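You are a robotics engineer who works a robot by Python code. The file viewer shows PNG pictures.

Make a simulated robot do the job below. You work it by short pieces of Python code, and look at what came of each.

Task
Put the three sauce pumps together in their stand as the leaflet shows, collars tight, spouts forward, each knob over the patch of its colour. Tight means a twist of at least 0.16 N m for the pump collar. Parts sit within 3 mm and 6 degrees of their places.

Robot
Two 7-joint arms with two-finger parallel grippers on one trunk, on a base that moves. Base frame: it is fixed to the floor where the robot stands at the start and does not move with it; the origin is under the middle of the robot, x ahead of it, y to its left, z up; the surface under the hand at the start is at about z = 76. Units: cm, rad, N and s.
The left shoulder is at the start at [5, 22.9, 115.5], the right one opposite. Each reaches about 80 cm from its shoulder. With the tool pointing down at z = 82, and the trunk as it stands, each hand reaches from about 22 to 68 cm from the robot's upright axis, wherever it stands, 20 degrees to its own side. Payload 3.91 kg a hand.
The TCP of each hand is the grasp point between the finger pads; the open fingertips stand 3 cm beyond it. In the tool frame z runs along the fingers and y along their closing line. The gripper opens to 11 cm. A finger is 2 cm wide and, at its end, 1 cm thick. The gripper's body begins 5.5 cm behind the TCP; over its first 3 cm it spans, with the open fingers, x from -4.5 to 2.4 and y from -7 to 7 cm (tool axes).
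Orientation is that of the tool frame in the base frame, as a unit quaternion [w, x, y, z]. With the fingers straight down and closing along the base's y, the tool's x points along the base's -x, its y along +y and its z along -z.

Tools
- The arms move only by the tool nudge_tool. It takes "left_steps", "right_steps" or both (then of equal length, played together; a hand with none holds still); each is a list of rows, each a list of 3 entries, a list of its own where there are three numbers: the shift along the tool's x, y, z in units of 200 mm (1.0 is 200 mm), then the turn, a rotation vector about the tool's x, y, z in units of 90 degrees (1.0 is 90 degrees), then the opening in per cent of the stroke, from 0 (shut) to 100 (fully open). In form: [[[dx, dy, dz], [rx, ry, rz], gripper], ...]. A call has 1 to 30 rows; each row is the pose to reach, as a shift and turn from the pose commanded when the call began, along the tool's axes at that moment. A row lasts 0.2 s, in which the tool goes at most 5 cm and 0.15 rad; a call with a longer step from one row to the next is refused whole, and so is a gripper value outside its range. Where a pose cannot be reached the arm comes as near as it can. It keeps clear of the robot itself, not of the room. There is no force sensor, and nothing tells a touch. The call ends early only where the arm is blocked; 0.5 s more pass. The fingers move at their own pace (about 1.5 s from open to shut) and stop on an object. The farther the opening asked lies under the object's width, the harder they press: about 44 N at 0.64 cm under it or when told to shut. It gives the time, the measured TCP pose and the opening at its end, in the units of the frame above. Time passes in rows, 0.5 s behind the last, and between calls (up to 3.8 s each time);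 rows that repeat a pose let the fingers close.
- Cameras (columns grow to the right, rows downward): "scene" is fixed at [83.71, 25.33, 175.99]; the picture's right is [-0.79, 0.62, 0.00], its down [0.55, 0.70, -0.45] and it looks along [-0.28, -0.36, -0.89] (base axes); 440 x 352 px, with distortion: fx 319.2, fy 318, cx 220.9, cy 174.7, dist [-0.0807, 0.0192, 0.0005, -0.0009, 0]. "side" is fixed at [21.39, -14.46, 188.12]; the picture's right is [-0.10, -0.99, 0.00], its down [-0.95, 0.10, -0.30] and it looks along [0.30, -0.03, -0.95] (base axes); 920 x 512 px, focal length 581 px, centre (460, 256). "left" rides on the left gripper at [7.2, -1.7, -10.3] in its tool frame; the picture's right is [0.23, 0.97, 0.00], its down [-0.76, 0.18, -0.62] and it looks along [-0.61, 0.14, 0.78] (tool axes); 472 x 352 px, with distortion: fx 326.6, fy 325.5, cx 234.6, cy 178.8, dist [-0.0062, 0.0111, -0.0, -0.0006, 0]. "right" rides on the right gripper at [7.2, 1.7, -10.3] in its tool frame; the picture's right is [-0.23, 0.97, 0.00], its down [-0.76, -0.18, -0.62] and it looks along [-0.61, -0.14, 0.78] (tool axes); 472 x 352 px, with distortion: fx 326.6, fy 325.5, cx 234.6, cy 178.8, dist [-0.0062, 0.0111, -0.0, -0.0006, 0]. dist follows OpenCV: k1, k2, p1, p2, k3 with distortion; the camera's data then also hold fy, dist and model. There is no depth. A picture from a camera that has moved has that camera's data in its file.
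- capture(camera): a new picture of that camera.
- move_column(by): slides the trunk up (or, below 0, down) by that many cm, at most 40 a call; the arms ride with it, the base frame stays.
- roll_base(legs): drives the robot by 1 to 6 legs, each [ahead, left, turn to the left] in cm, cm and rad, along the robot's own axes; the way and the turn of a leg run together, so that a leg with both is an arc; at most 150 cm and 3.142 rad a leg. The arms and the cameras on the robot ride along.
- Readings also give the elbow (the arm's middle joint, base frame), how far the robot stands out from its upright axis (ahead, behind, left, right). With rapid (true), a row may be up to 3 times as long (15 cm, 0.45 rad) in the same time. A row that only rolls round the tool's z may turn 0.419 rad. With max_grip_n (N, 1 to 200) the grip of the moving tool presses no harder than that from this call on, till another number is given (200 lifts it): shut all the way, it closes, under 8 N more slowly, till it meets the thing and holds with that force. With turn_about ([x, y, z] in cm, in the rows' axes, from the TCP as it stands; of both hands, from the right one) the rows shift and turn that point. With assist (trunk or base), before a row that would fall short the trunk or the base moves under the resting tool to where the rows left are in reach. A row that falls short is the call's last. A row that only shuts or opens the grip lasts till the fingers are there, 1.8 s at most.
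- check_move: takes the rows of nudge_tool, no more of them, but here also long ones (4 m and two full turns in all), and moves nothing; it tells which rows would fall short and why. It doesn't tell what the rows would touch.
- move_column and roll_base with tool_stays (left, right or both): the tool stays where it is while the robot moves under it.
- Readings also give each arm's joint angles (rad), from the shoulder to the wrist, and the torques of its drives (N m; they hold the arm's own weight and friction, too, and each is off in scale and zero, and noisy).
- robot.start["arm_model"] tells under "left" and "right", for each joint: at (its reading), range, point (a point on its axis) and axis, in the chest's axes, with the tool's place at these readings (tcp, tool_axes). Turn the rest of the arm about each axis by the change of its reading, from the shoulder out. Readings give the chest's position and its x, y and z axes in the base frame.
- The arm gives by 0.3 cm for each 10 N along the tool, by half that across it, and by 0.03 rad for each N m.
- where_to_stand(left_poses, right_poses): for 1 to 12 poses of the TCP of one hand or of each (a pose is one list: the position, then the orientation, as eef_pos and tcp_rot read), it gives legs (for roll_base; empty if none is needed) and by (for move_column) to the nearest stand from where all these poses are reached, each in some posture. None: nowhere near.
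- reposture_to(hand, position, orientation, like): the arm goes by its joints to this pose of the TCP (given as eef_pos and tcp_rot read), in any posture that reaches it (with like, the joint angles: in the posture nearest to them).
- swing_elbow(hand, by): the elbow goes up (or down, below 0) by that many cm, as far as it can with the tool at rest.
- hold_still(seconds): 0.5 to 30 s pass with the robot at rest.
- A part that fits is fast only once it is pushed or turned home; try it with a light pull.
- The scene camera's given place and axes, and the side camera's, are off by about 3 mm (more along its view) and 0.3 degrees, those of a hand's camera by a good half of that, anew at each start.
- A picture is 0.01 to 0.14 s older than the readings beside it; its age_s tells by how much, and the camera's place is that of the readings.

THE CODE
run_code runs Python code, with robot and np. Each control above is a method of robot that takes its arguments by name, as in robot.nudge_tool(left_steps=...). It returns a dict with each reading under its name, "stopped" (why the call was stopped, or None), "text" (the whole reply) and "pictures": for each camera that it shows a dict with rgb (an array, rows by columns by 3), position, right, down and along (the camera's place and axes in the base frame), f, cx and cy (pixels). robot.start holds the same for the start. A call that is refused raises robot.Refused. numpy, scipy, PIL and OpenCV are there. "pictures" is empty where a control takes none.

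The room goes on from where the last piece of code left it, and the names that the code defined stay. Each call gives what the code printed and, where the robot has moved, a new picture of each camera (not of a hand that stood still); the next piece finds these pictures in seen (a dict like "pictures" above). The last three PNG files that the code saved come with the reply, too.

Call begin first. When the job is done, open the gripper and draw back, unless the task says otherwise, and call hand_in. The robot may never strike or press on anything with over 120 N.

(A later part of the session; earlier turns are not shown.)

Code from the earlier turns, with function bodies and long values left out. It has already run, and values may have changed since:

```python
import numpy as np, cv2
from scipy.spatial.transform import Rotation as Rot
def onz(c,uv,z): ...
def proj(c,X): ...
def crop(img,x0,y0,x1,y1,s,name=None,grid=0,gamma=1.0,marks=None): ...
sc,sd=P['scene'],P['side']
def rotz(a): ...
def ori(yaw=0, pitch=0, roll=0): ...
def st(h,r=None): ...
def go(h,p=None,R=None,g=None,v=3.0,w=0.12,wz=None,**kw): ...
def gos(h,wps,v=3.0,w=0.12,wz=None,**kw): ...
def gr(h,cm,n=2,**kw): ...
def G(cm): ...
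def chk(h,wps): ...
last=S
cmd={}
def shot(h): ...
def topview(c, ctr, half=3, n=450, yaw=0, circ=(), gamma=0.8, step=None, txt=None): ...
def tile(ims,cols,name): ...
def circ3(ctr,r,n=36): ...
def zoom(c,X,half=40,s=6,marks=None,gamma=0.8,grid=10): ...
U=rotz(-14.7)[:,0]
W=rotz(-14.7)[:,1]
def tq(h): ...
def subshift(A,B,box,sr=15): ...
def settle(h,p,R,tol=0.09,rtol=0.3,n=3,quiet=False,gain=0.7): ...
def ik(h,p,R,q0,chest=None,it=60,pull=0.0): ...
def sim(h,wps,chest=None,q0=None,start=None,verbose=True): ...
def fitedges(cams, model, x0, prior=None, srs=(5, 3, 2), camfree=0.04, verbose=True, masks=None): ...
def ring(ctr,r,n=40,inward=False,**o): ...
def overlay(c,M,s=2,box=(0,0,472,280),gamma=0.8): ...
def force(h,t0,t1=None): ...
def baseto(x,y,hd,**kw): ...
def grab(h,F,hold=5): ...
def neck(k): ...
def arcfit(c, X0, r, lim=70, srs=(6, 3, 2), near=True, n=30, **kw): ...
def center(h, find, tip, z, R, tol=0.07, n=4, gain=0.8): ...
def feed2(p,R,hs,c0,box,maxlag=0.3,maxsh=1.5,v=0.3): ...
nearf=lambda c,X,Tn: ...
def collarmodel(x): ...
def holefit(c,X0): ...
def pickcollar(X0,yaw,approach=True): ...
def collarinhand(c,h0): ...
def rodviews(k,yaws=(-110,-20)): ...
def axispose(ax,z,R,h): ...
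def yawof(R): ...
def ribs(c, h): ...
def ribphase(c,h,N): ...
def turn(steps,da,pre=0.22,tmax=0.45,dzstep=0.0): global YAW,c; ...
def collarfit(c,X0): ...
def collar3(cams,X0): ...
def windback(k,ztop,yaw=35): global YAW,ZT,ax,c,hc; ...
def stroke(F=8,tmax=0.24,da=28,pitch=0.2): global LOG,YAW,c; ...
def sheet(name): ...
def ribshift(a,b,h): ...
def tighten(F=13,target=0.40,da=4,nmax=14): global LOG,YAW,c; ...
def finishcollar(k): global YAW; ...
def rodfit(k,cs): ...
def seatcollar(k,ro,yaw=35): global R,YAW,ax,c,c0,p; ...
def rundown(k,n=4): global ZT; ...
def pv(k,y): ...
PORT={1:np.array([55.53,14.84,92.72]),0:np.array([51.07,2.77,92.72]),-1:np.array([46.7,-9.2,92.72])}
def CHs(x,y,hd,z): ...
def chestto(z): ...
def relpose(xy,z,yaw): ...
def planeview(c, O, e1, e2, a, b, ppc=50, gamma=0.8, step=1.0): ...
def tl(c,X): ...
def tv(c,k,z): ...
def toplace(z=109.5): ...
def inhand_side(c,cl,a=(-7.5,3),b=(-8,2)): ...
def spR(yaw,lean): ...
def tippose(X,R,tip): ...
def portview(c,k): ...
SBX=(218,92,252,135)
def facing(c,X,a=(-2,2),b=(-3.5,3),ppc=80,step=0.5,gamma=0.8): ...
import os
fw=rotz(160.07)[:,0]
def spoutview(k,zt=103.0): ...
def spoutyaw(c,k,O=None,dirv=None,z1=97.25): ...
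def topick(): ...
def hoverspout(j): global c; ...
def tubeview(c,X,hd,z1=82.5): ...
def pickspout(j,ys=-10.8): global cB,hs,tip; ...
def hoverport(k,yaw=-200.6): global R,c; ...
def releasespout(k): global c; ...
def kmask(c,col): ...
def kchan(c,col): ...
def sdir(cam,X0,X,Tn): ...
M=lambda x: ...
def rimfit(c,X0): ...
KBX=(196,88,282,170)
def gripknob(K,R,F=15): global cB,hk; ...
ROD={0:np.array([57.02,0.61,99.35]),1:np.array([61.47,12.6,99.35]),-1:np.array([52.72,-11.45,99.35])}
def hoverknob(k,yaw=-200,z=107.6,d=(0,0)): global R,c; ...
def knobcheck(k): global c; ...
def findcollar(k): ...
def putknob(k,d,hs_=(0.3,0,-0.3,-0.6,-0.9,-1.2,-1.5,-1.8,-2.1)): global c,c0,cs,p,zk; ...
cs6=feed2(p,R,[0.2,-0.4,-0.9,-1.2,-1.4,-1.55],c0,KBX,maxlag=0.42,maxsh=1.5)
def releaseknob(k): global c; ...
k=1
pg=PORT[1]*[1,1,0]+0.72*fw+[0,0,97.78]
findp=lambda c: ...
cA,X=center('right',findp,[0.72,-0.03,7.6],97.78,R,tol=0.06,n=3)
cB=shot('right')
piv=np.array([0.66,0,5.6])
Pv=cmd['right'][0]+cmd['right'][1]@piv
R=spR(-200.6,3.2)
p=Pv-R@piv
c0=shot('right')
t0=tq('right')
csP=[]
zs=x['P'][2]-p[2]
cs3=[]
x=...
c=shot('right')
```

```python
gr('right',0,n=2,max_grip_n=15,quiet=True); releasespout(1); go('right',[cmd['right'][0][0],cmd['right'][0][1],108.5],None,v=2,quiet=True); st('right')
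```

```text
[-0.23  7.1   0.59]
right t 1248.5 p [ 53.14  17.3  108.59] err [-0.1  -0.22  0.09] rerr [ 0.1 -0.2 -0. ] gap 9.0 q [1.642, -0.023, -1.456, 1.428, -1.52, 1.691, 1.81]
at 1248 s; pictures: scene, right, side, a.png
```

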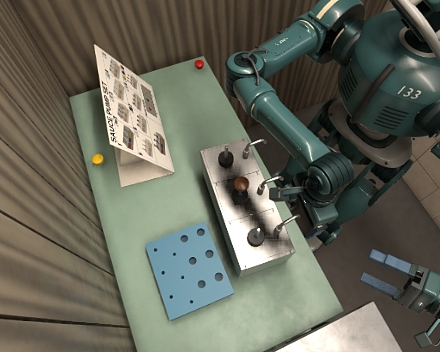

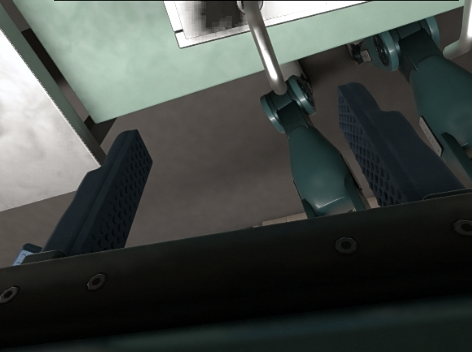

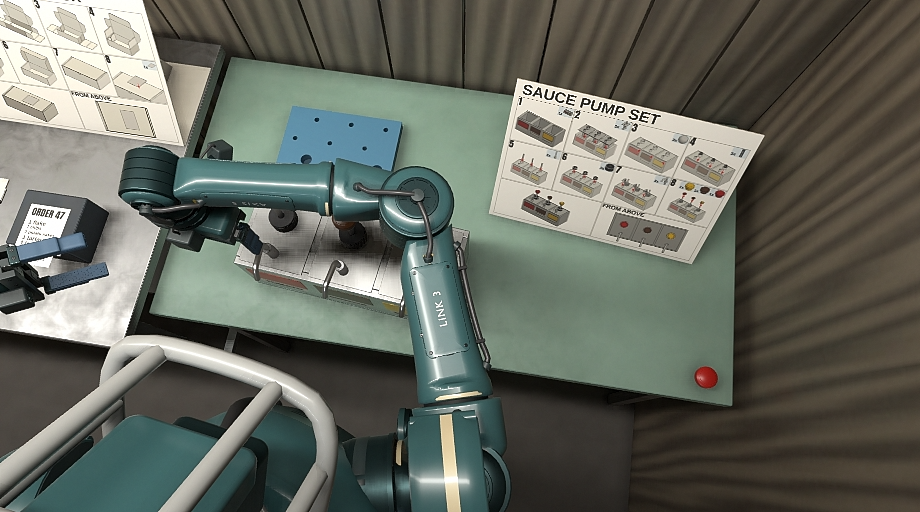

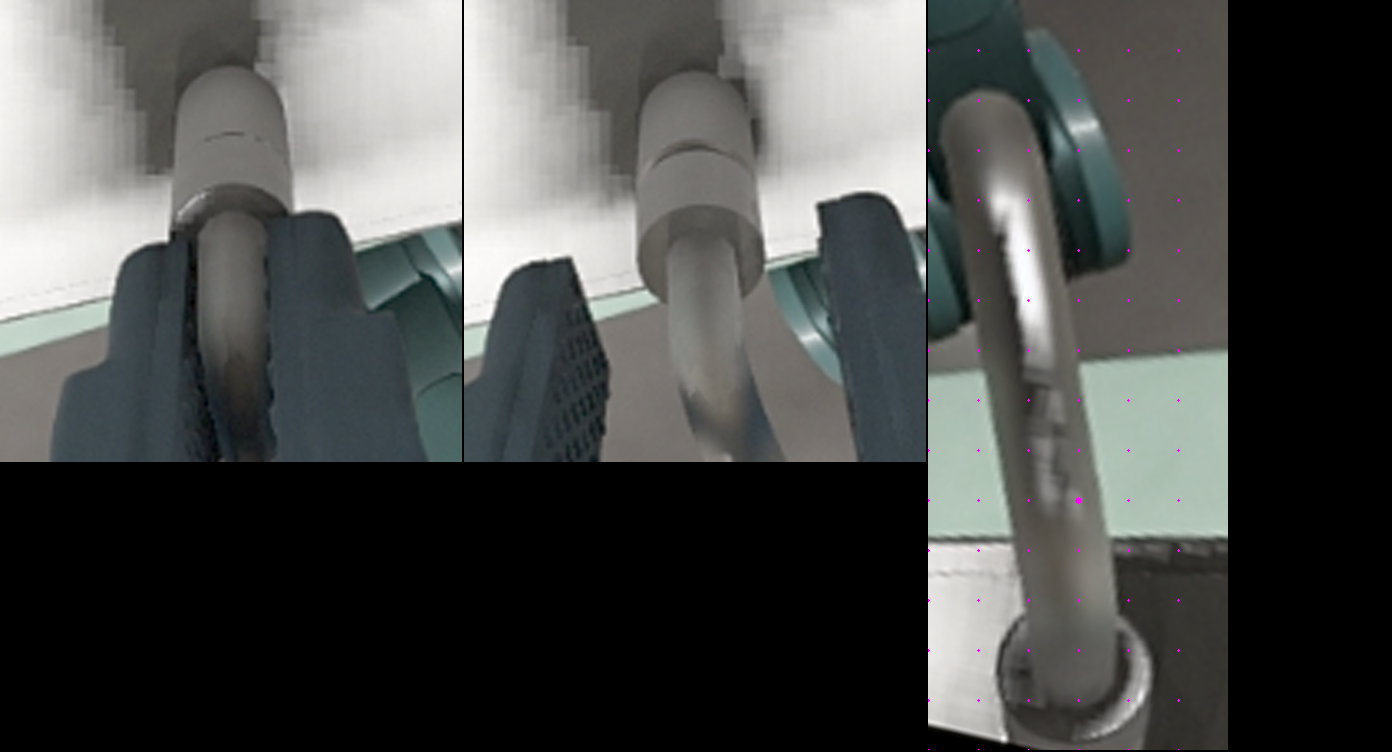

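```python
def squarespout(k,yaw=-200.6,ztr=108.5):
    global R,c
    R=ori(yaw); pg=PORT[k]*[1,1,0]+0.8*fw+[0,0,97.95]
    go('right',[pg[0],pg[1],ztr],R,g=G(3.4),v=2.5,quiet=True); gr('right',3.4,n=7,quiet=True); print(last['right_finger_gap']); assert last['right_finger_gap']<3.9
    go('right',pg+[0,0,4.2],R,v=1.5,quiet=True); settle('right',pg+[0,0,4.2],R,n=1)
    findp=lambda c: arcfit(c,[PORT[k][0],PORT[k][1],90.19],0.88,lim=60)
    go('right',pg+[0,0,1],R,v=1,quiet=True); go('right',pg,R,v=0.5,quiet=True)
    cA,X=center('right',findp,[0.8,-0.03,7.76],97.95,R,tol=0.05,n=4)
    grab('right',6,hold=9); cB=shot('right'); st('right'); print(tl(cB,findp(cB)[0]).round(2))
    g0=cB['gap']
    for w_ in (1.25,1.6,2.0,3.2): gr('right',w_,n=2,quiet=True)
    gr('right',3.2,n=2,quiet=True); cC=shot('right'); assert cC['gap']>2.8
    go('right',cmd['right'][0]+[0,0,6],None,v=1.5,quiet=True); gr('right',9,n=4,quiet=True)
    c=spoutview(k,zt=104); tile([zoom(x,x['P']+x['R']@[0.6,0,3.5],half=70,s=3.3,gamma=0.6,grid=0) for x in (cA,cB,cC)]+[tubeview(c,PORT[k],160.07,97.25)],4,'a.png')
    print(spoutyaw(c,k)[0].round(2))
squarespout(1)
```

```text
5.12
Traceback (most recent call last):
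  File "code163", line 16, in <module>
    squarespout(1)
    ~~~~~~~~~~~^^^
  File "code163", line 4, in squarespout
    go('right',[pg[0],pg[1],ztr],R,g=G(3.4),v=2.5,quiet=True); gr('right',3.4,n=7,quiet=True); print(last['right_finger_gap']); assert last['right_finger_gap']<3.9
                                                                                                                                       ^^^^^^^^^^^^^^^^^^^^^^^^^^^^
AssertionError
at 1251 s; pictures: scene, right, side
```

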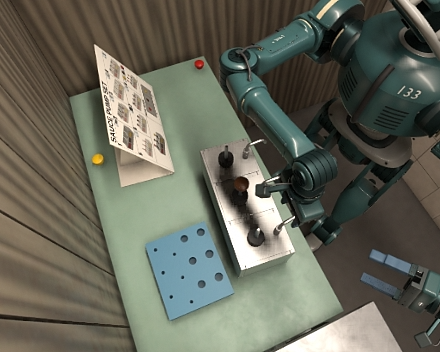

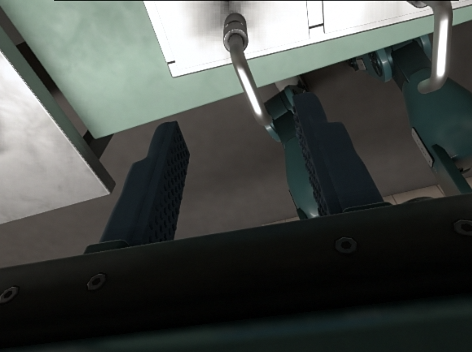

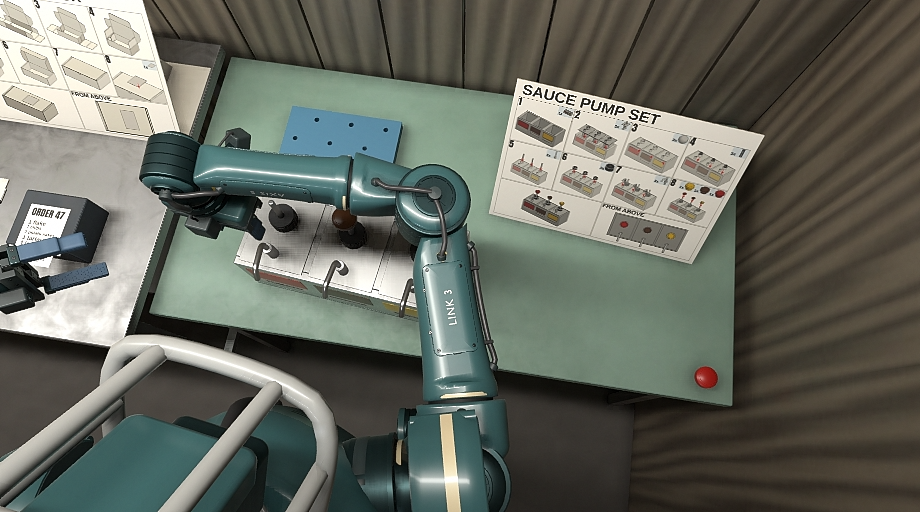

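```python
def setgap(w,tol=0.25):
    for i in range(6):
        gr('right',w,n=4,quiet=True)
        if abs(last['right_finger_gap']-w)<tol: return
    raise RuntimeError('gap '+str(last['right_finger_gap']))
def squarespout(k,yaw=-200.6,ztr=108.5):
    global R,c
    R=ori(yaw); pg=PORT[k]*[1,1,0]+0.8*fw+[0,0,97.95]
    go('right',[pg[0],pg[1],ztr],R,g=G(3.4),v=2.5,quiet=True); setgap(3.4)
    go('right',pg+[0,0,4.2],R,v=1.5,quiet=True); settle('right',pg+[0,0,4.2],R,n=1)
    findp=lambda c: arcfit(c,[PORT[k][0],PORT[k][1],90.19],0.88,lim=60)
    go('right',pg+[0,0,1],R,v=1,quiet=True); go('right',pg,R,v=0.5,quiet=True)
    cA,X=center('right',findp,[0.8,-0.03,7.76],97.95,R,tol=0.05,n=4)
    grab('right',6,hold=12); cB=shot('right'); st('right'); print(tl(cB,findp(cB)[0]).round(2)); assert cB['gap']<1.05
    for w_ in (1.3,1.7,2.1,3.2): gr('right',w_,n=2,quiet=True)
    setgap(3.2); cC=shot('right')
    go('right',cmd['right'][0]+[0,0,6],None,v=1.5,quiet=True); gr('right',9,n=4,max_grip_n=15,quiet=True)
    c=spoutview(k,zt=104); tile([zoom(x,x['P']+x['R']@[0.6,0,3.5],half=70,s=3.3,gamma=0.6,grid=0) for x in (cA,cB,cC)]+[tubeview(c,PORT[k],160.07,97.25)],4,'a.png')
    print(spoutyaw(c,k)[0].round(2))
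squarespout(1)
```

```text
settle 1 err [ 0.01 -0.06  0.05] [-0.11 -0.07  0.07]
  centre 0 off [-0.19  0.06  0.03] fit 0.1 rot [ 0.2 -0.  -0.1]
  centre 1 off [ 0.04  0.01 -0.02] fit 0.11 rot [ 0.1  0.  -0. ]
gap 0.92
right t 1263.0 p [54.75 15.12 97.97] err [ 0.18 -0.1   0.01] rerr [-0.1 -0.1  0.1] gap 0.92 q [1.475, 0.044, -1.593, 1.445, -1.663, 1.534, 1.766] 
[ 0.84 -0.05  7.79]
[-0.08  3.24  0.44]
at 1270 s; pictures: scene, right, side, a.png
```

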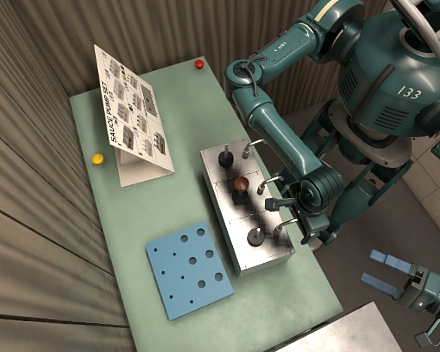

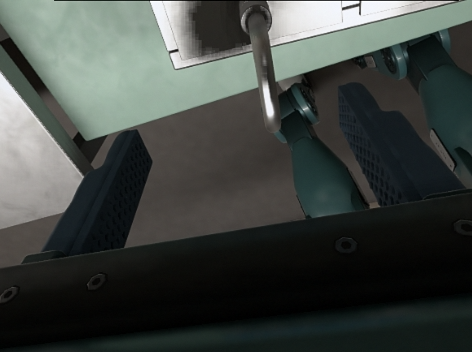

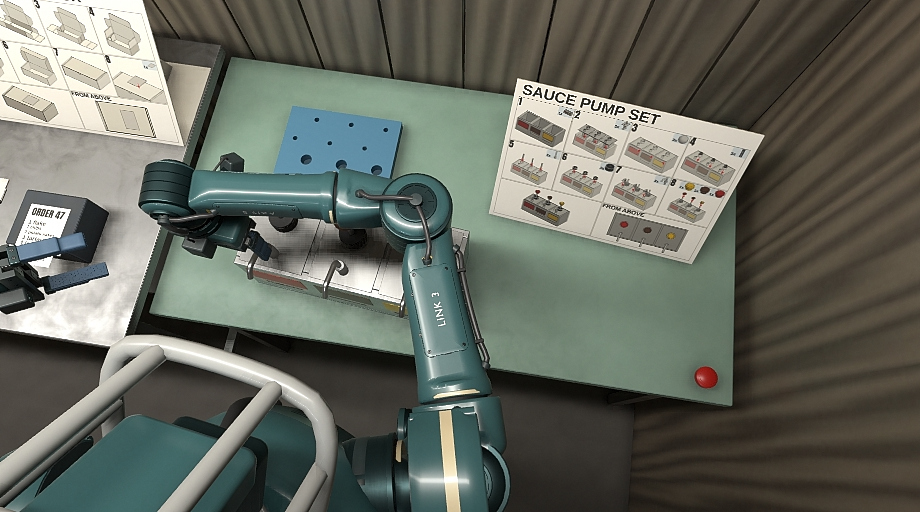

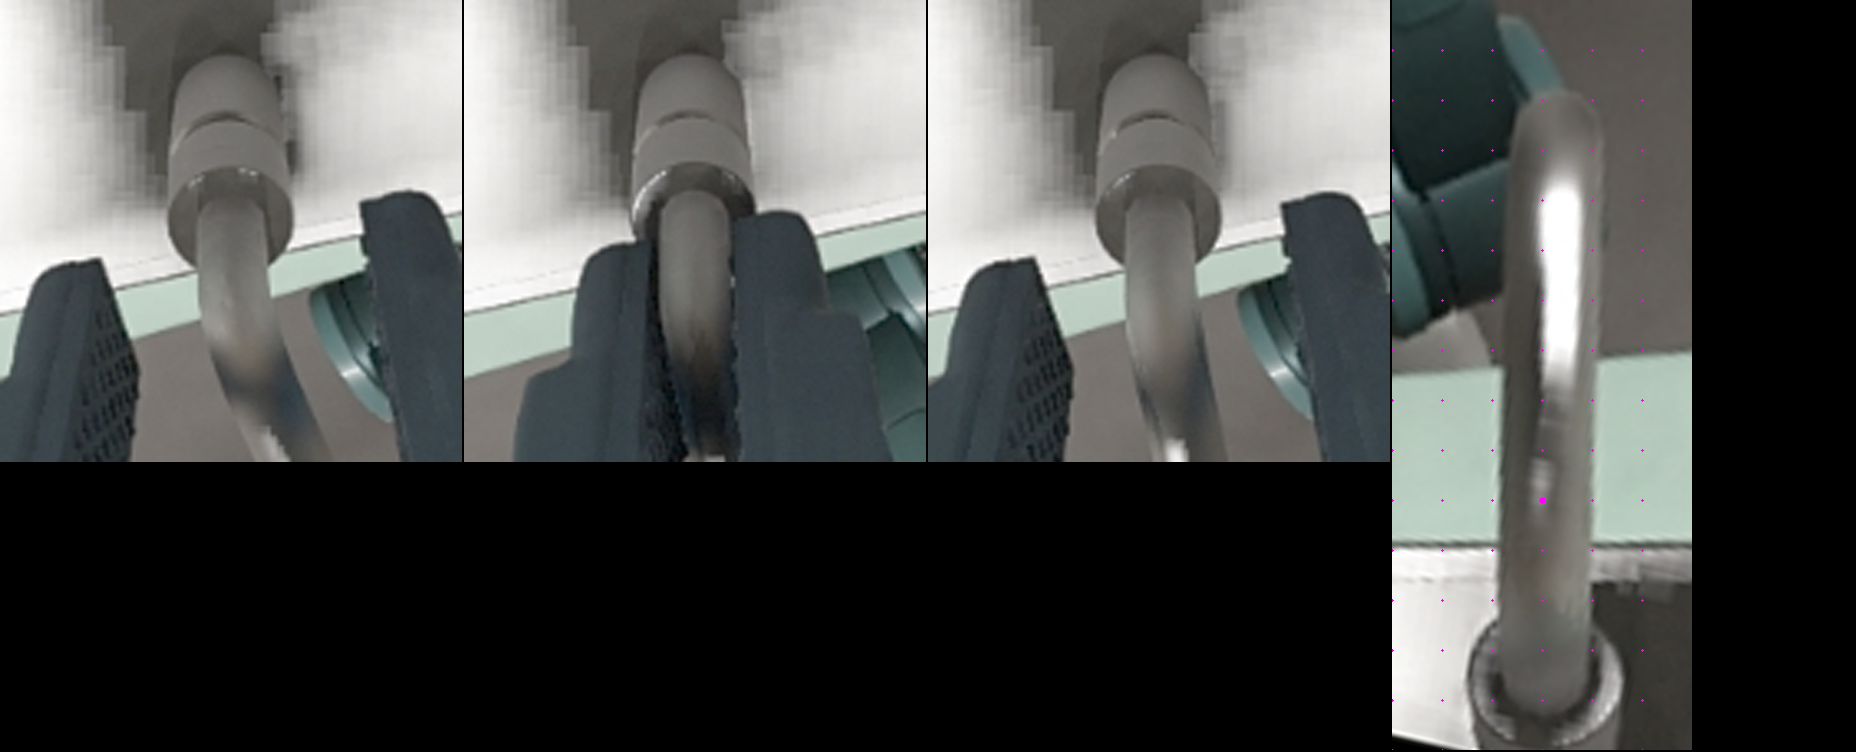

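```python
KR=np.array([27.44,-61.09,78.49])
def uw(X): return np.round([np.array(X)@U,np.array(X)@W],1)
print(uw(KR), last['robot x, y, heading'], last['chest position'])
wps=[(np.array([53,17,108.5]),ori(-200)),(np.array([52,-12,108.5]),ori(-150)),(np.array([45,-38,106.]),ori(-105)),(KR+[0,4,22],ori(-105)),(KR+[0,0,12],ori(-105)),(KR+[0,0,1.5],ori(-105))]
for ch in (121.5,116): sim('right',wps,chest=CHs(12,8,0,ch)); print()
```

```text
[ 42.  -52.1] [12.08, 8.0, -0.001] [11.89, 8.2, 121.44]
q [ 1.64 -0.02 -1.46  1.44 -1.52  1.69  1.81] worst 0.0 elbow [ 47.9 -12.4 123.8] wrist [ 53.   17.  127.5]
q [ 1.57  0.9  -1.37  2.03 -1.48  1.75  0.62] worst 0.0 elbow [ 37.8 -37.9 121.9] wrist [ 52.  -12.  127.5]
q [ 1.47  1.66 -1.36  1.99 -1.52  1.67 -0.97] worst 0.0 elbow [ 16.2 -45.9 122. ] wrist [ 45. -38. 125.]
q [ 1.43  2.15 -1.59  1.69 -1.51  1.43 -1.78] worst 0.0 elbow [  1.8 -41.9 123.6] wrist [ 27.4 -57.1 119.5]
q [ 1.5   1.99 -1.94  1.42 -1.47  1.15 -1.91] worst 0.0 elbow [  5.9 -43.9 121.6] wrist [ 27.4 -61.1 109.5]
q [ 1.63  1.77 -2.47  1.21 -1.21  0.79 -2.02] worst 0.01 elbow [ 12.1 -45.5 119.6] wrist [ 27.4 -61.1  99. ]

q [ 1.73 -0.03 -1.39  1.39 -1.45  1.77  1.8 ] worst 0.0 elbow [ 47.5 -11.9 121.2] wrist [ 53.   17.  127.5]
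q [ 1.61  0.86 -1.23  1.97 -1.4   1.9   0.63] worst 0.0 elbow [ 38.7 -37.1 117.5] wrist [ 52.  -12.  127.5]
q [ 1.46  1.63 -1.17  1.96 -1.45  1.84 -0.96] worst 0.0 elbow [ 17.2 -46.  116.8] wrist [ 45. -38. 125.]
q [ 1.44  2.16 -1.42  1.68 -1.49  1.6  -1.78] worst 0.0 elbow [  1.6 -41.8 118.4] wrist [ 27.4 -57.1 119.5]
q [ 1.48  2.05 -1.75  1.48 -1.51  1.32 -1.9 ] worst 0.0 elbow [  4.3 -43.3 116.7] wrist [ 27.4 -61.1 109.5]
q [ 1.56  1.92 -2.15  1.34 -1.41  1.   -1.93] worst 0.01 elbow [  8.  -44.6 115. ] wrist [ 27.4 -61.1  99. ]
at 1270 s; pictures: none, as the robot has not moved
```

```python
for b in [(10,8,-25,121.5),(12,9,-30,121.5)]:
    print(b); x,y,hd,_=b
    rp=lambda xy,z,yaw:(np.array([x,y,0])+rotz(hd)@np.array([xy[0],xy[1],z]),ori(yaw+hd))
    s0=rp((42,-22),108.5,-80); print(s0[0], 'left hand',rp((39,28.6),117,0)[0])
    wps=[s0,(KR+[4,8,22],ori(-105)),(KR+[0,0,12],ori(-105)),(KR+[0,0,1.5],ori(-105))]
    q0=ik('right',*s0,np.array([1.5,0.9,-1.4,1.9,-1.5,1.7,-0.7]),chest=CHs(*b)); q0=q0[0] if isinstance(q0,tuple) else q0
    sim('right',wps,chest=CHs(*b),q0=q0,start=s0)
print(chk('left',[(cmd['left'][0]+[0,0,7],cmd['left'][1])]))
```

```text
(10, 8, -25, 121.5)
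[ 38.767 -29.689 108.5  ] left hand [ 57.433  17.438 117.   ]
q [ 1.57  0.92 -1.37  1.95 -1.5   1.76 -0.71] worst 0.0 elbow [ 13.4 -44.7 121.9] wrist [ 38.8 -29.7 127.5]
q [ 1.41  1.28 -1.43  1.54 -1.62  1.56 -1.49] worst 0.0 elbow [  2.3 -45.8 120. ] wrist [ 31.4 -53.1 119.5]
q [ 1.23  1.24 -1.5   1.19 -1.58  1.3  -1.8 ] worst 0.0 elbow [  3.  -45.6 117.6] wrist [ 27.4 -61.1 109.5]
q [ 1.04  1.08 -1.54  0.94 -1.51  1.07 -1.9 ] worst 0.0 elbow [  6.6 -44.8 113.3] wrist [ 27.4 -61.1  99. ]
(12, 9, -30, 121.5)
[ 37.373 -31.053 108.5  ] left hand [ 60.075  14.268 117.   ]
q [ 1.57  0.92 -1.37  1.95 -1.5   1.76 -0.71] worst 0.0 elbow [ 10.7 -43.8 121.9] wrist [ 37.4 -31.1 127.5]
q [ 1.42  1.18 -1.43  1.47 -1.63  1.57 -1.54] worst 0.0 elbow [  2.7 -44.3 119.7] wrist [ 31.4 -53.1 119.5]
q [ 1.25  1.13 -1.48  1.1  -1.6   1.33 -1.87] worst 0.0 elbow [  3.8 -44.  116.8] wrist [ 27.4 -61.1 109.5]
q [ 1.06  0.96 -1.5   0.83 -1.55  1.12 -1.98] worst 0.0 elbow [  7.5 -42.8 112.1] wrist [ 27.4 -61.1  99. ]
every row is in reach
{'stopped': None, 'text': 'every row is in reach', 'every row is in reach': '', 'pictures': {}}
at 1270 s; pictures: scene, side
```

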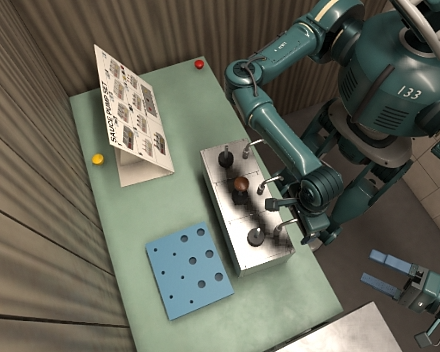

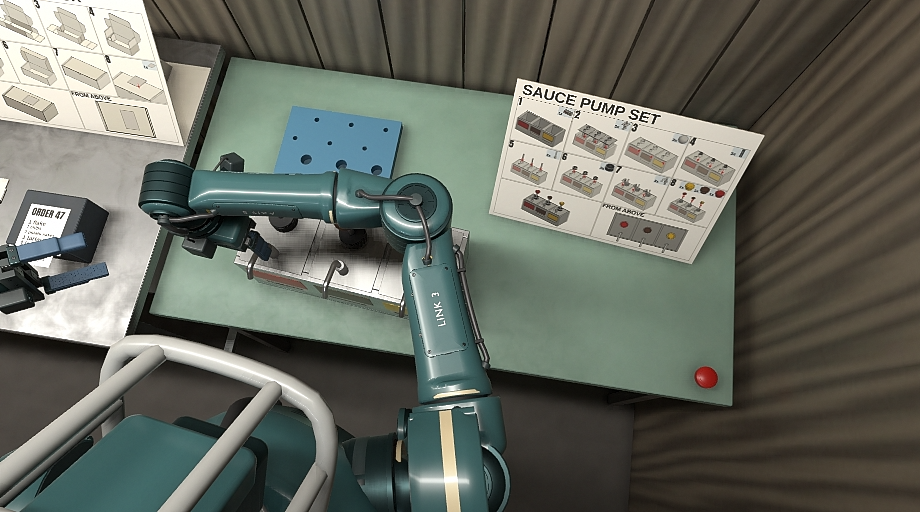

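```python
go('right',[cmd['right'][0][0],cmd['right'][0][1],109],None,v=2,quiet=True)
gos('right',[(np.array([54,0,109.]),ori(-160)),relpose((42,-22),109,-80)],v=3,w=0.14)
LPARK=(cmd['left'][0].copy(),cmd['left'][1].copy())
go('left',cmd['left'][0]+[0,0,7],None,v=2,quiet=True); st('left')
baseto(10,8,-25); st('right'); st('left')
go('right',KR+[3,7,22],ori(-105),v=3,w=0.14,quiet=True); st('right'); c=shot('right'); print(uw(last['right_elbow']))
tile([topview(c,KR,half=12,n=600,yaw=-14.7,circ=(2,),step=2)],1,'a.png')
```

```text
right t 1275.0 p [ 54.02 -14.06 109.2 ] err [-0.04 -0.02  0.2 ] rerr [0.2 0.  0.1] gap 9.04 q [1.553, 0.92, -1.335, 1.946, -1.499, 1.778, -0.71] 
left t 1276.2 p [ 50.49  37.23 116.74] err [-0.26  0.11 -0.04] rerr [-0.   0.1 -0.1] gap 11.0 q [0.977, 1.689, -0.998, 1.995, -0.29, 0.941, 0.103] 
base [10.25, 7.97, -0.443] [10.05, 8.07, 121.63] None []
right t 1278.4 p [ 38.65 -30.02 109.18] err [0. 0. 0.] rerr [0. 0. 0.] gap 9.04 q [1.553, 0.92, -1.335, 1.946, -1.497, 1.78, -0.707] 
left t 1278.4 p [ 57.5   17.66 116.8 ] err [0. 0. 0.] rerr [0. 0. 0.] gap 11.0 q [0.976, 1.688, -1.0, 1.995, -0.288, 0.941, 0.099] 
right t 1280.6 p [ 30.37 -53.86 100.3 ] err [-0.07  0.23 -0.19] rerr [ 0.3 -0.  -0.1] gap 9.04 q [1.335, 1.293, -1.349, 1.525, -1.63, 1.564, -1.524] 
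[ 13.  -43.9]
at 1281 s; pictures: scene, right, left, side, a.png
```

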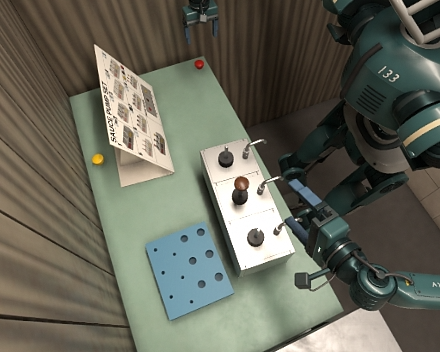

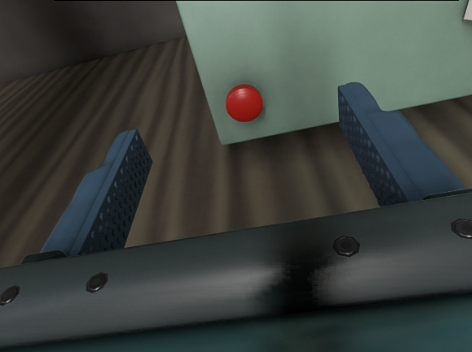

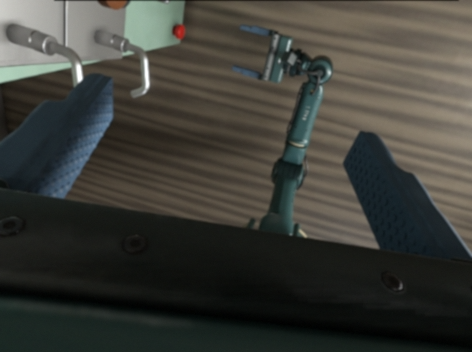

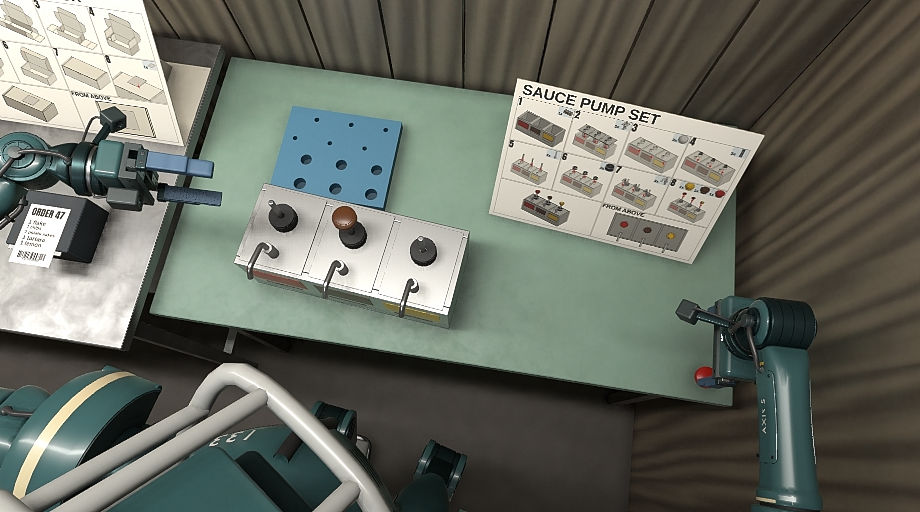

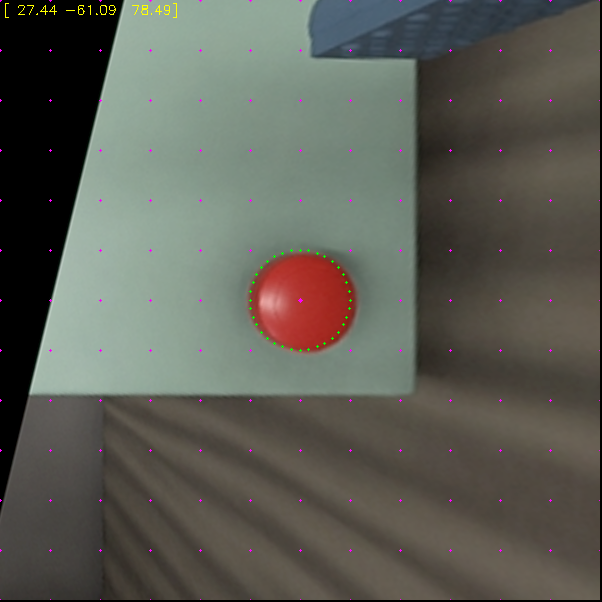

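```python
sdn=robot.capture(camera='side'); s_=dict(sd); s_['rgb']=sdn['pictures']['side']['rgb']
wr=c['P']-19*c['R'][:,2]; print(wr,uw(wr),proj(s_,wr))
for z in (119.3,122): print(z,[uw(onz(s_,uv,z)) for uv in ((816,325),(812,305),(820,500))])
print('wall foot',[uw(onz(s_,uv,0)) for uv in ((632,420),(631,500))], 'table edge',uw(onz(s_,(733,400),76)))
tile([crop(s_['rgb'],660,280,860,440,4,grid=20,marks=proj(s_,wr))],1,'a.png')
```

```text
[ 30.28  -54.004 119.353] [ 43.  -44.6] [781.501 325.611]
119.3 [array([ 43.7, -48.7]), array([ 46.1, -48.2]), array([ 24.1, -48.6])]
122 [array([ 43. , -47.1]), array([ 45.3, -46.7]), array([ 24.1, -47. ])]
wall foot [array([ 38. , -60.7]), array([ 14.8, -62. ])] table edge [ 39.  -58.1]
at 1281 s; pictures: a.png
```

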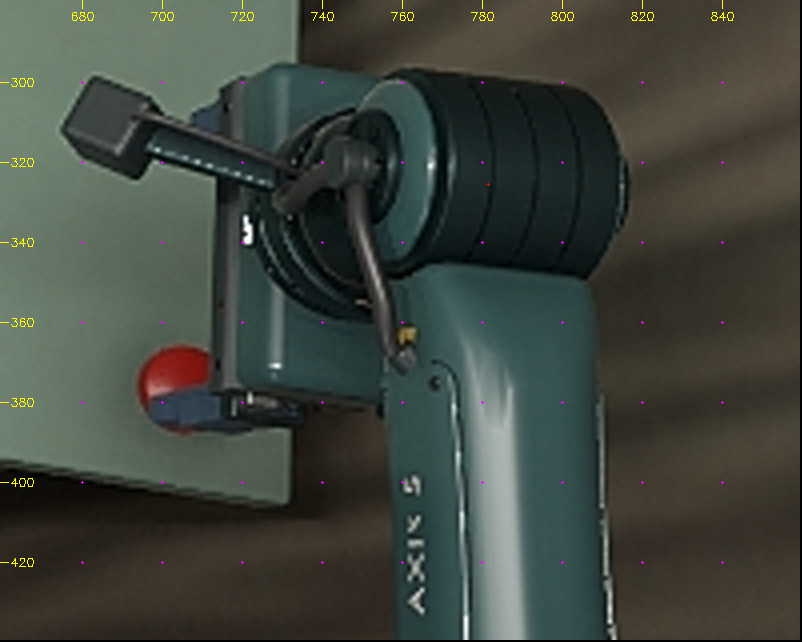

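```python
KR,_=rimfit(c,KR+[-0.05,-0.2,0]); print(KR)
R=ori(-105); gr('right',6,n=2,max_grip_n=15,quiet=True)
go('right',KR+[0,0,12],R,v=2,quiet=True); setgap(6.0); c=shot('right'); KR,_=rimfit(c,KR); print(KR,uw(last['right_elbow']))
go('right',KR+[0,0,5],R,v=1.5,quiet=True); settle('right',KR+[0,0,5],R,n=2)
c,X=center('right',lambda c:rimfit(c,KR),[0,0,5],KR[2]+5,R,tol=0.07,n=3); st('right')
gripknob(KR,R)
```

```text
[ 27.263 -61.315  78.49 ]
[ 27.289 -61.303  78.49 ] [ 14.  -43.2]
settle 2 err [-0.04 -0.04 -0.12] [0.09 0.05 0.12]
  centre 0 off [0.02 0.08 0.12] fit 0.1 rot [-0.1 -0.  -0.1]
  centre 1 off [ 0.   -0.15 -0.05] fit 0.1 rot [-0.1 -0.1 -0.1]
  centre 2 off [0.05 0.03 0.01] fit 0.1 rot [ 0.  -0.2 -0.1]
right t 1289.2 p [ 27.26 -61.43  83.46] err [-0.05 -0.07 -0.07] rerr [0.  0.2 0. ] gap 6.02 q [1.052, 1.124, -1.452, 1.011, -1.573, 1.157, -1.878] 
  centre 0 off [-0.13  0.02  0.1 ] fit 0.1 rot [-0.1 -0.  -0.1]
  centre 1 off [-0.01  0.04  0.04] fit 0.1 rot [-0.   0.  -0.1]
gap 3.86
in hand [ 0.15 -0.01  1.43]
0.5 [-0.11 -0.1  -0.09] [-0.5 -0.6 -1.2] [-0.02  0.02] 3.86
1.5 [-0.15  0.08 -0.08] [-0.1  0.1 -0.7] [0.01 0.08] 3.86
at 1297 s; pictures: scene, right, side, a.png
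```

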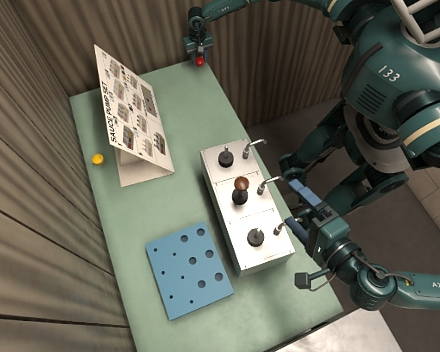

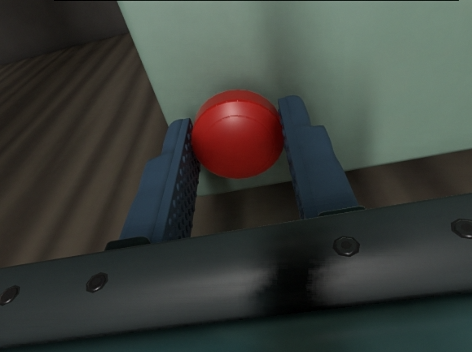

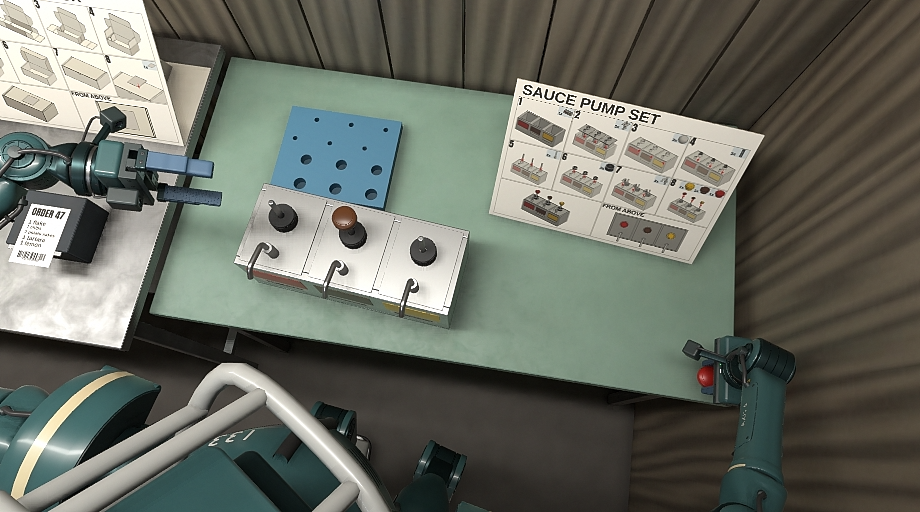

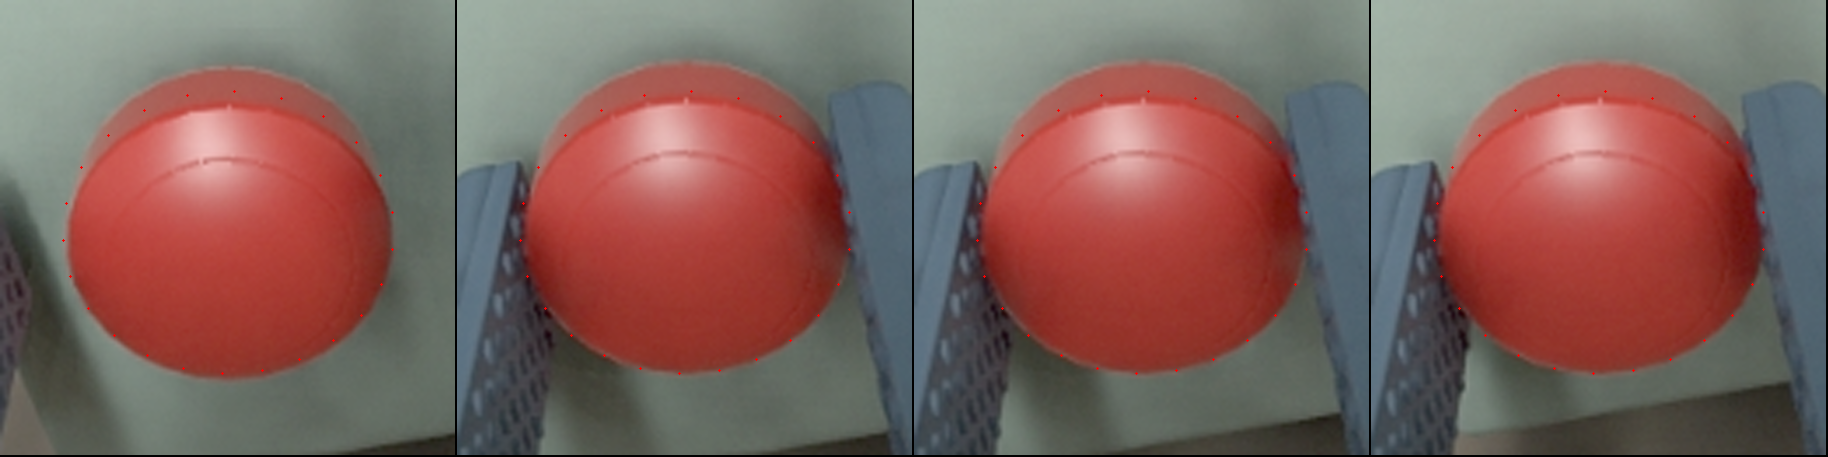

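```python
def knobinhand(c,h0):
    tc=dict(c); tc['position']=c['R'].T@(c['position']-c['P'])
    for kk in ('right','down','along'): tc[kk]=c['R'].T@c[kk]
    M=lambda x:[ring(x[:3],1.985,n=90,only=lambda cam,X,Tn:np.abs(X[:,1])<1.85)]
    x,cs=fitedges([tc],M,h0,prior=np.array([1,1,0.03]),camfree=0.0005,verbose=False,srs=(3,2,2)); return x
print(knobinhand(cB,[0.05,0,1.54]))
hk=knobinhand(cB,[0.05,0,1.54]); cRed=cB
go('right',cmd['right'][0]+[0.5,2,6],None,v=1.5,quiet=True)
gos('right',[(KR+[3,7,22],ori(-105)),relpose((42,-22),109,-80)],v=3,w=0.14)
baseto(12,8,0); go('left',*LPARK,v=2,quiet=True); st('left')
go('right',[58,4,109],ori(-110),v=3,quiet=True)
k=1; RV=rodviews(1,yaws=(-110,-200)); print(neck(1)); tile(rodfit(1,RV),2,'a.png'); print(knobinhand(RV[-1],hk))
```

```text
[ 0.036 -0.032  1.556]
right t 1302.1 p [ 38.57 -29.95 109.19] err [-0.2  -0.04  0.19] rerr [ 0.  -0.4  0.4] gap 3.86 q [1.545, 0.918, -1.326, 1.951, -1.503, 1.78, -0.714] 
base [11.94, 7.76, 0.001] [12.1, 7.99, 121.66] None []
left t 1305.5 p [ 50.93  37.18 109.68] err [ 0.18  0.06 -0.1 ] rerr [-0.2  0.1 -0.1] gap 11.0 q [0.888, 1.649, -1.134, 1.963, -0.237, 0.88, -0.143] 
right t 1312.2 p [ 59.67  13.12 108.37] err [ 0.12 -0.05  0.15] rerr [-0.1  0.   0.2] gap 3.86 q [1.592, 0.045, -1.412, 1.285, -1.595, 1.733, 1.587] 
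[61.433 12.488 92.72 ]
[ 0.154 -0.144  1.557]
at 1312 s; pictures: scene, right, left, side, a.png
```

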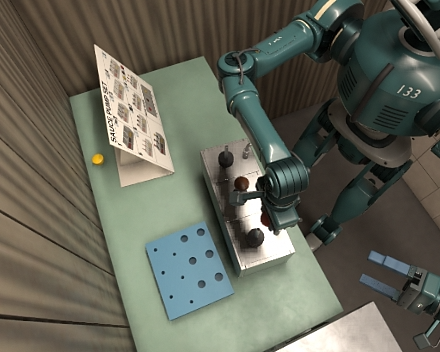

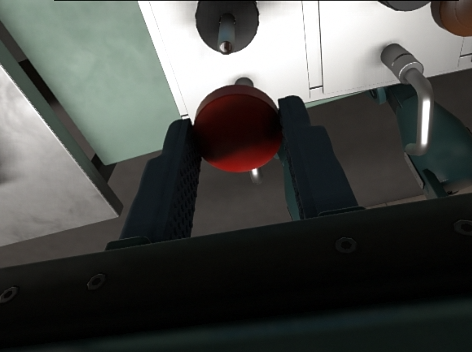

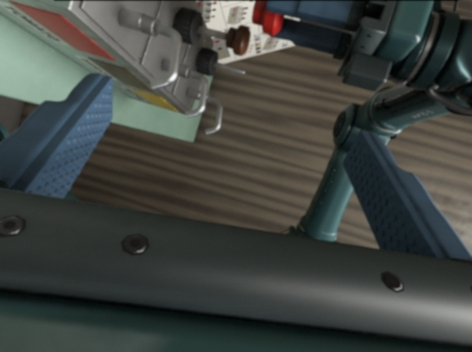

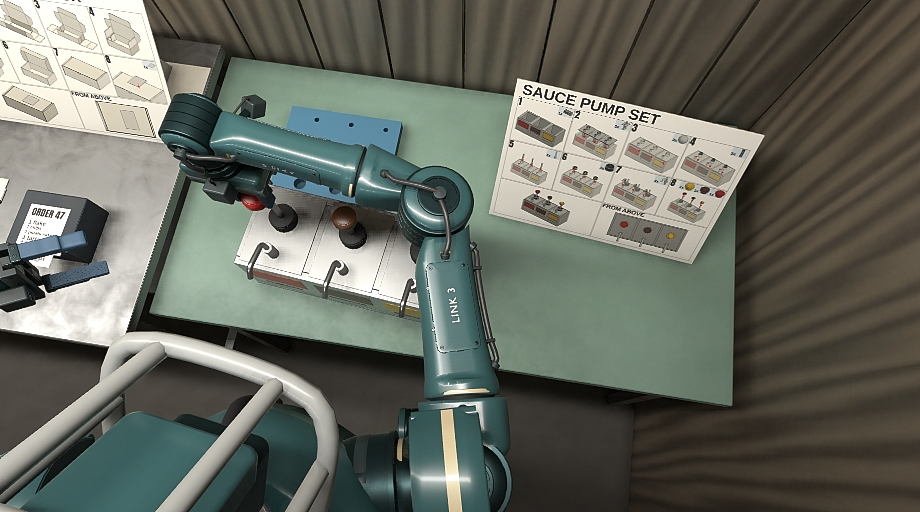

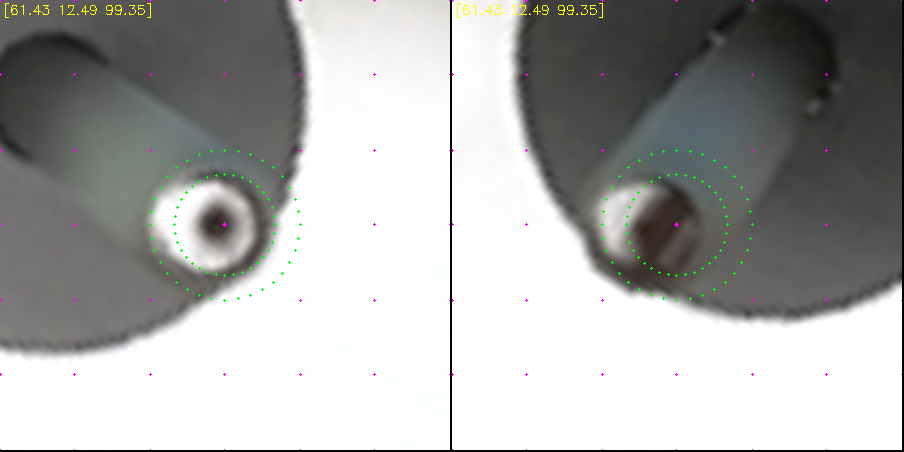

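```python
gr('right',0,n=3,max_grip_n=24,quiet=True); c=shot('right'); cl=shot('left'); print(c['gap'])
mk=lambda x:circ3(hk,1.985,24)@x['R'].T+x['P']
tile([zoom(x,x['P']+x['R']@[0,0,2],half=65,s=3.5,gamma=0.5,grid=0,marks=mk(x)) for x in (cRed,RV[0],RV[1],c)],4,'a.png')
import glob; print(sorted(glob.glob('pics/*right.png'),key=os.path.getmtime)[-14:])
```

```text
3.83
['pics/530_right.png', 'pics/374_right.png', 'pics/724_right.png', 'pics/1531_right.png', 'pics/1015_right.png', 'pics/1208_right.png', 'pics/045_right.png', 'pics/212_right.png', 'pics/636_right.png', 'pics/604_right.png', 'pics/1801_right.png', 'pics/017_right.png', 'pics/1390_right.png', 'pics/719_right.png']
at 1313 s; pictures: scene, side, a.png
```

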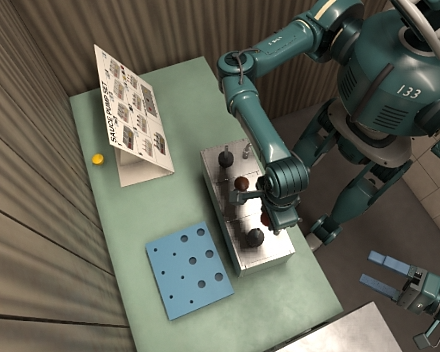

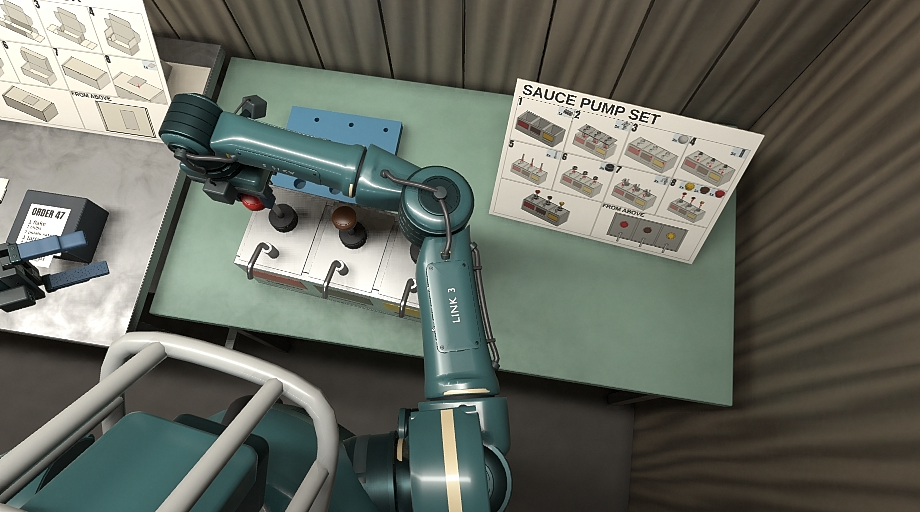

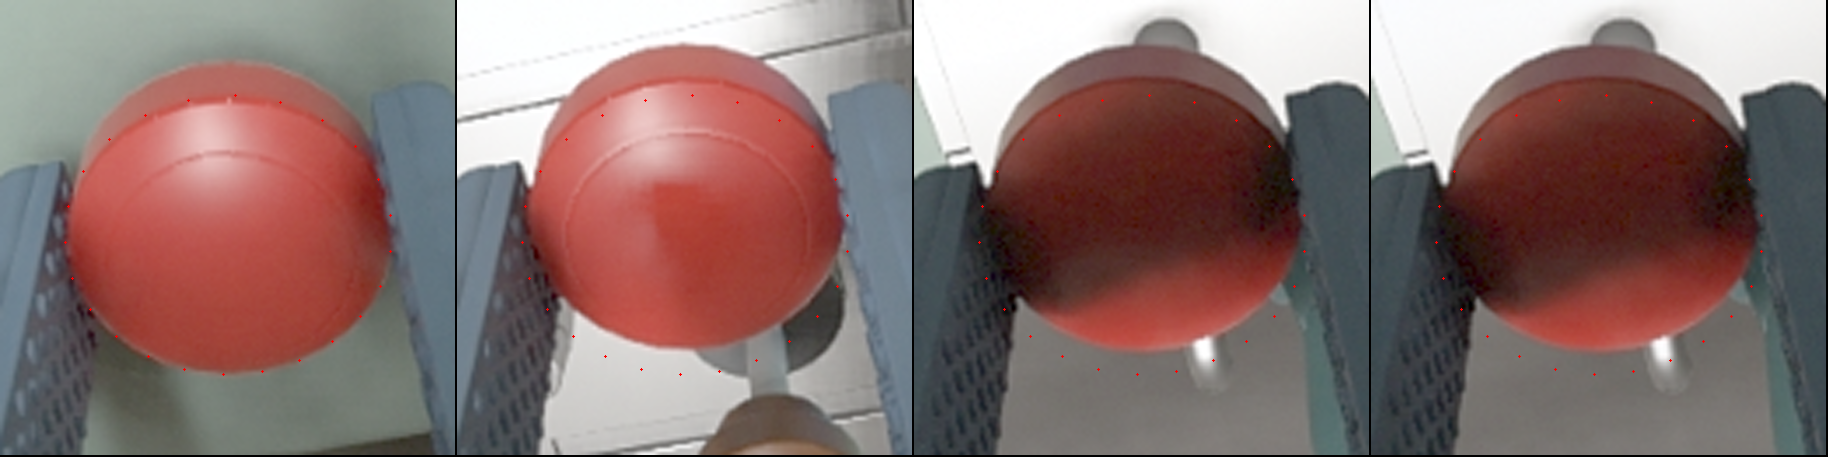

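```python
def knobfull(c,h0):
    tc=dict(c); tc['position']=c['R'].T@(c['position']-c['P'])
    for kk in ('right','down','along'): tc[kk]=c['R'].T@c[kk]
    def M(x):
        Rk=Rot.from_rotvec([0,np.radians(x[3]),0]).as_matrix(); out=[]
        for dz,r,only in ((0,1.975,lambda cam,X,Tn:np.abs(X[:,1])<1.9),(1.05,1.975,lambda cam,X,Tn:(X[:,0]>0.9))):
            X,Tn,o=ring([0,0,dz],r,n=90,only=only); out.append((X@Rk.T+x[:3],Tn@Rk.T+x[:3],o))
        return out
    x,cs=fitedges([tc],M,np.r_[h0,0],camfree=0.0005,verbose=False,srs=(4,3,2)); return x,overlay(cs[0],M(x),s=4,box=(180,70,300,190),gamma=0.6)
xa,ia=knobfull(cRed,hk); xb,ib=knobfull(RV[0],[0.04,-0.03,2.1]); print(xa,xb)
go('right',[cmd['right'][0][0],cmd['right'][0][1],110],None,v=2,quiet=True); go('right',[48,21,110.5],ori(-200),v=2.5,quiet=True); c=shot('right'); cl=shot('left')
tile([planeview(cl,c['P'],c['R'][:,0],-c['R'][:,2],(-3,3),(-5.5,0.5),ppc=110,step=0.5,gamma=0.7),ia,ib],3,'a.png')
```

```text
[-0.062 -0.029  1.642  1.147] [ 0.001 -0.     2.052  2.007]
at 1315 s; pictures: scene, right, side, a.png
```

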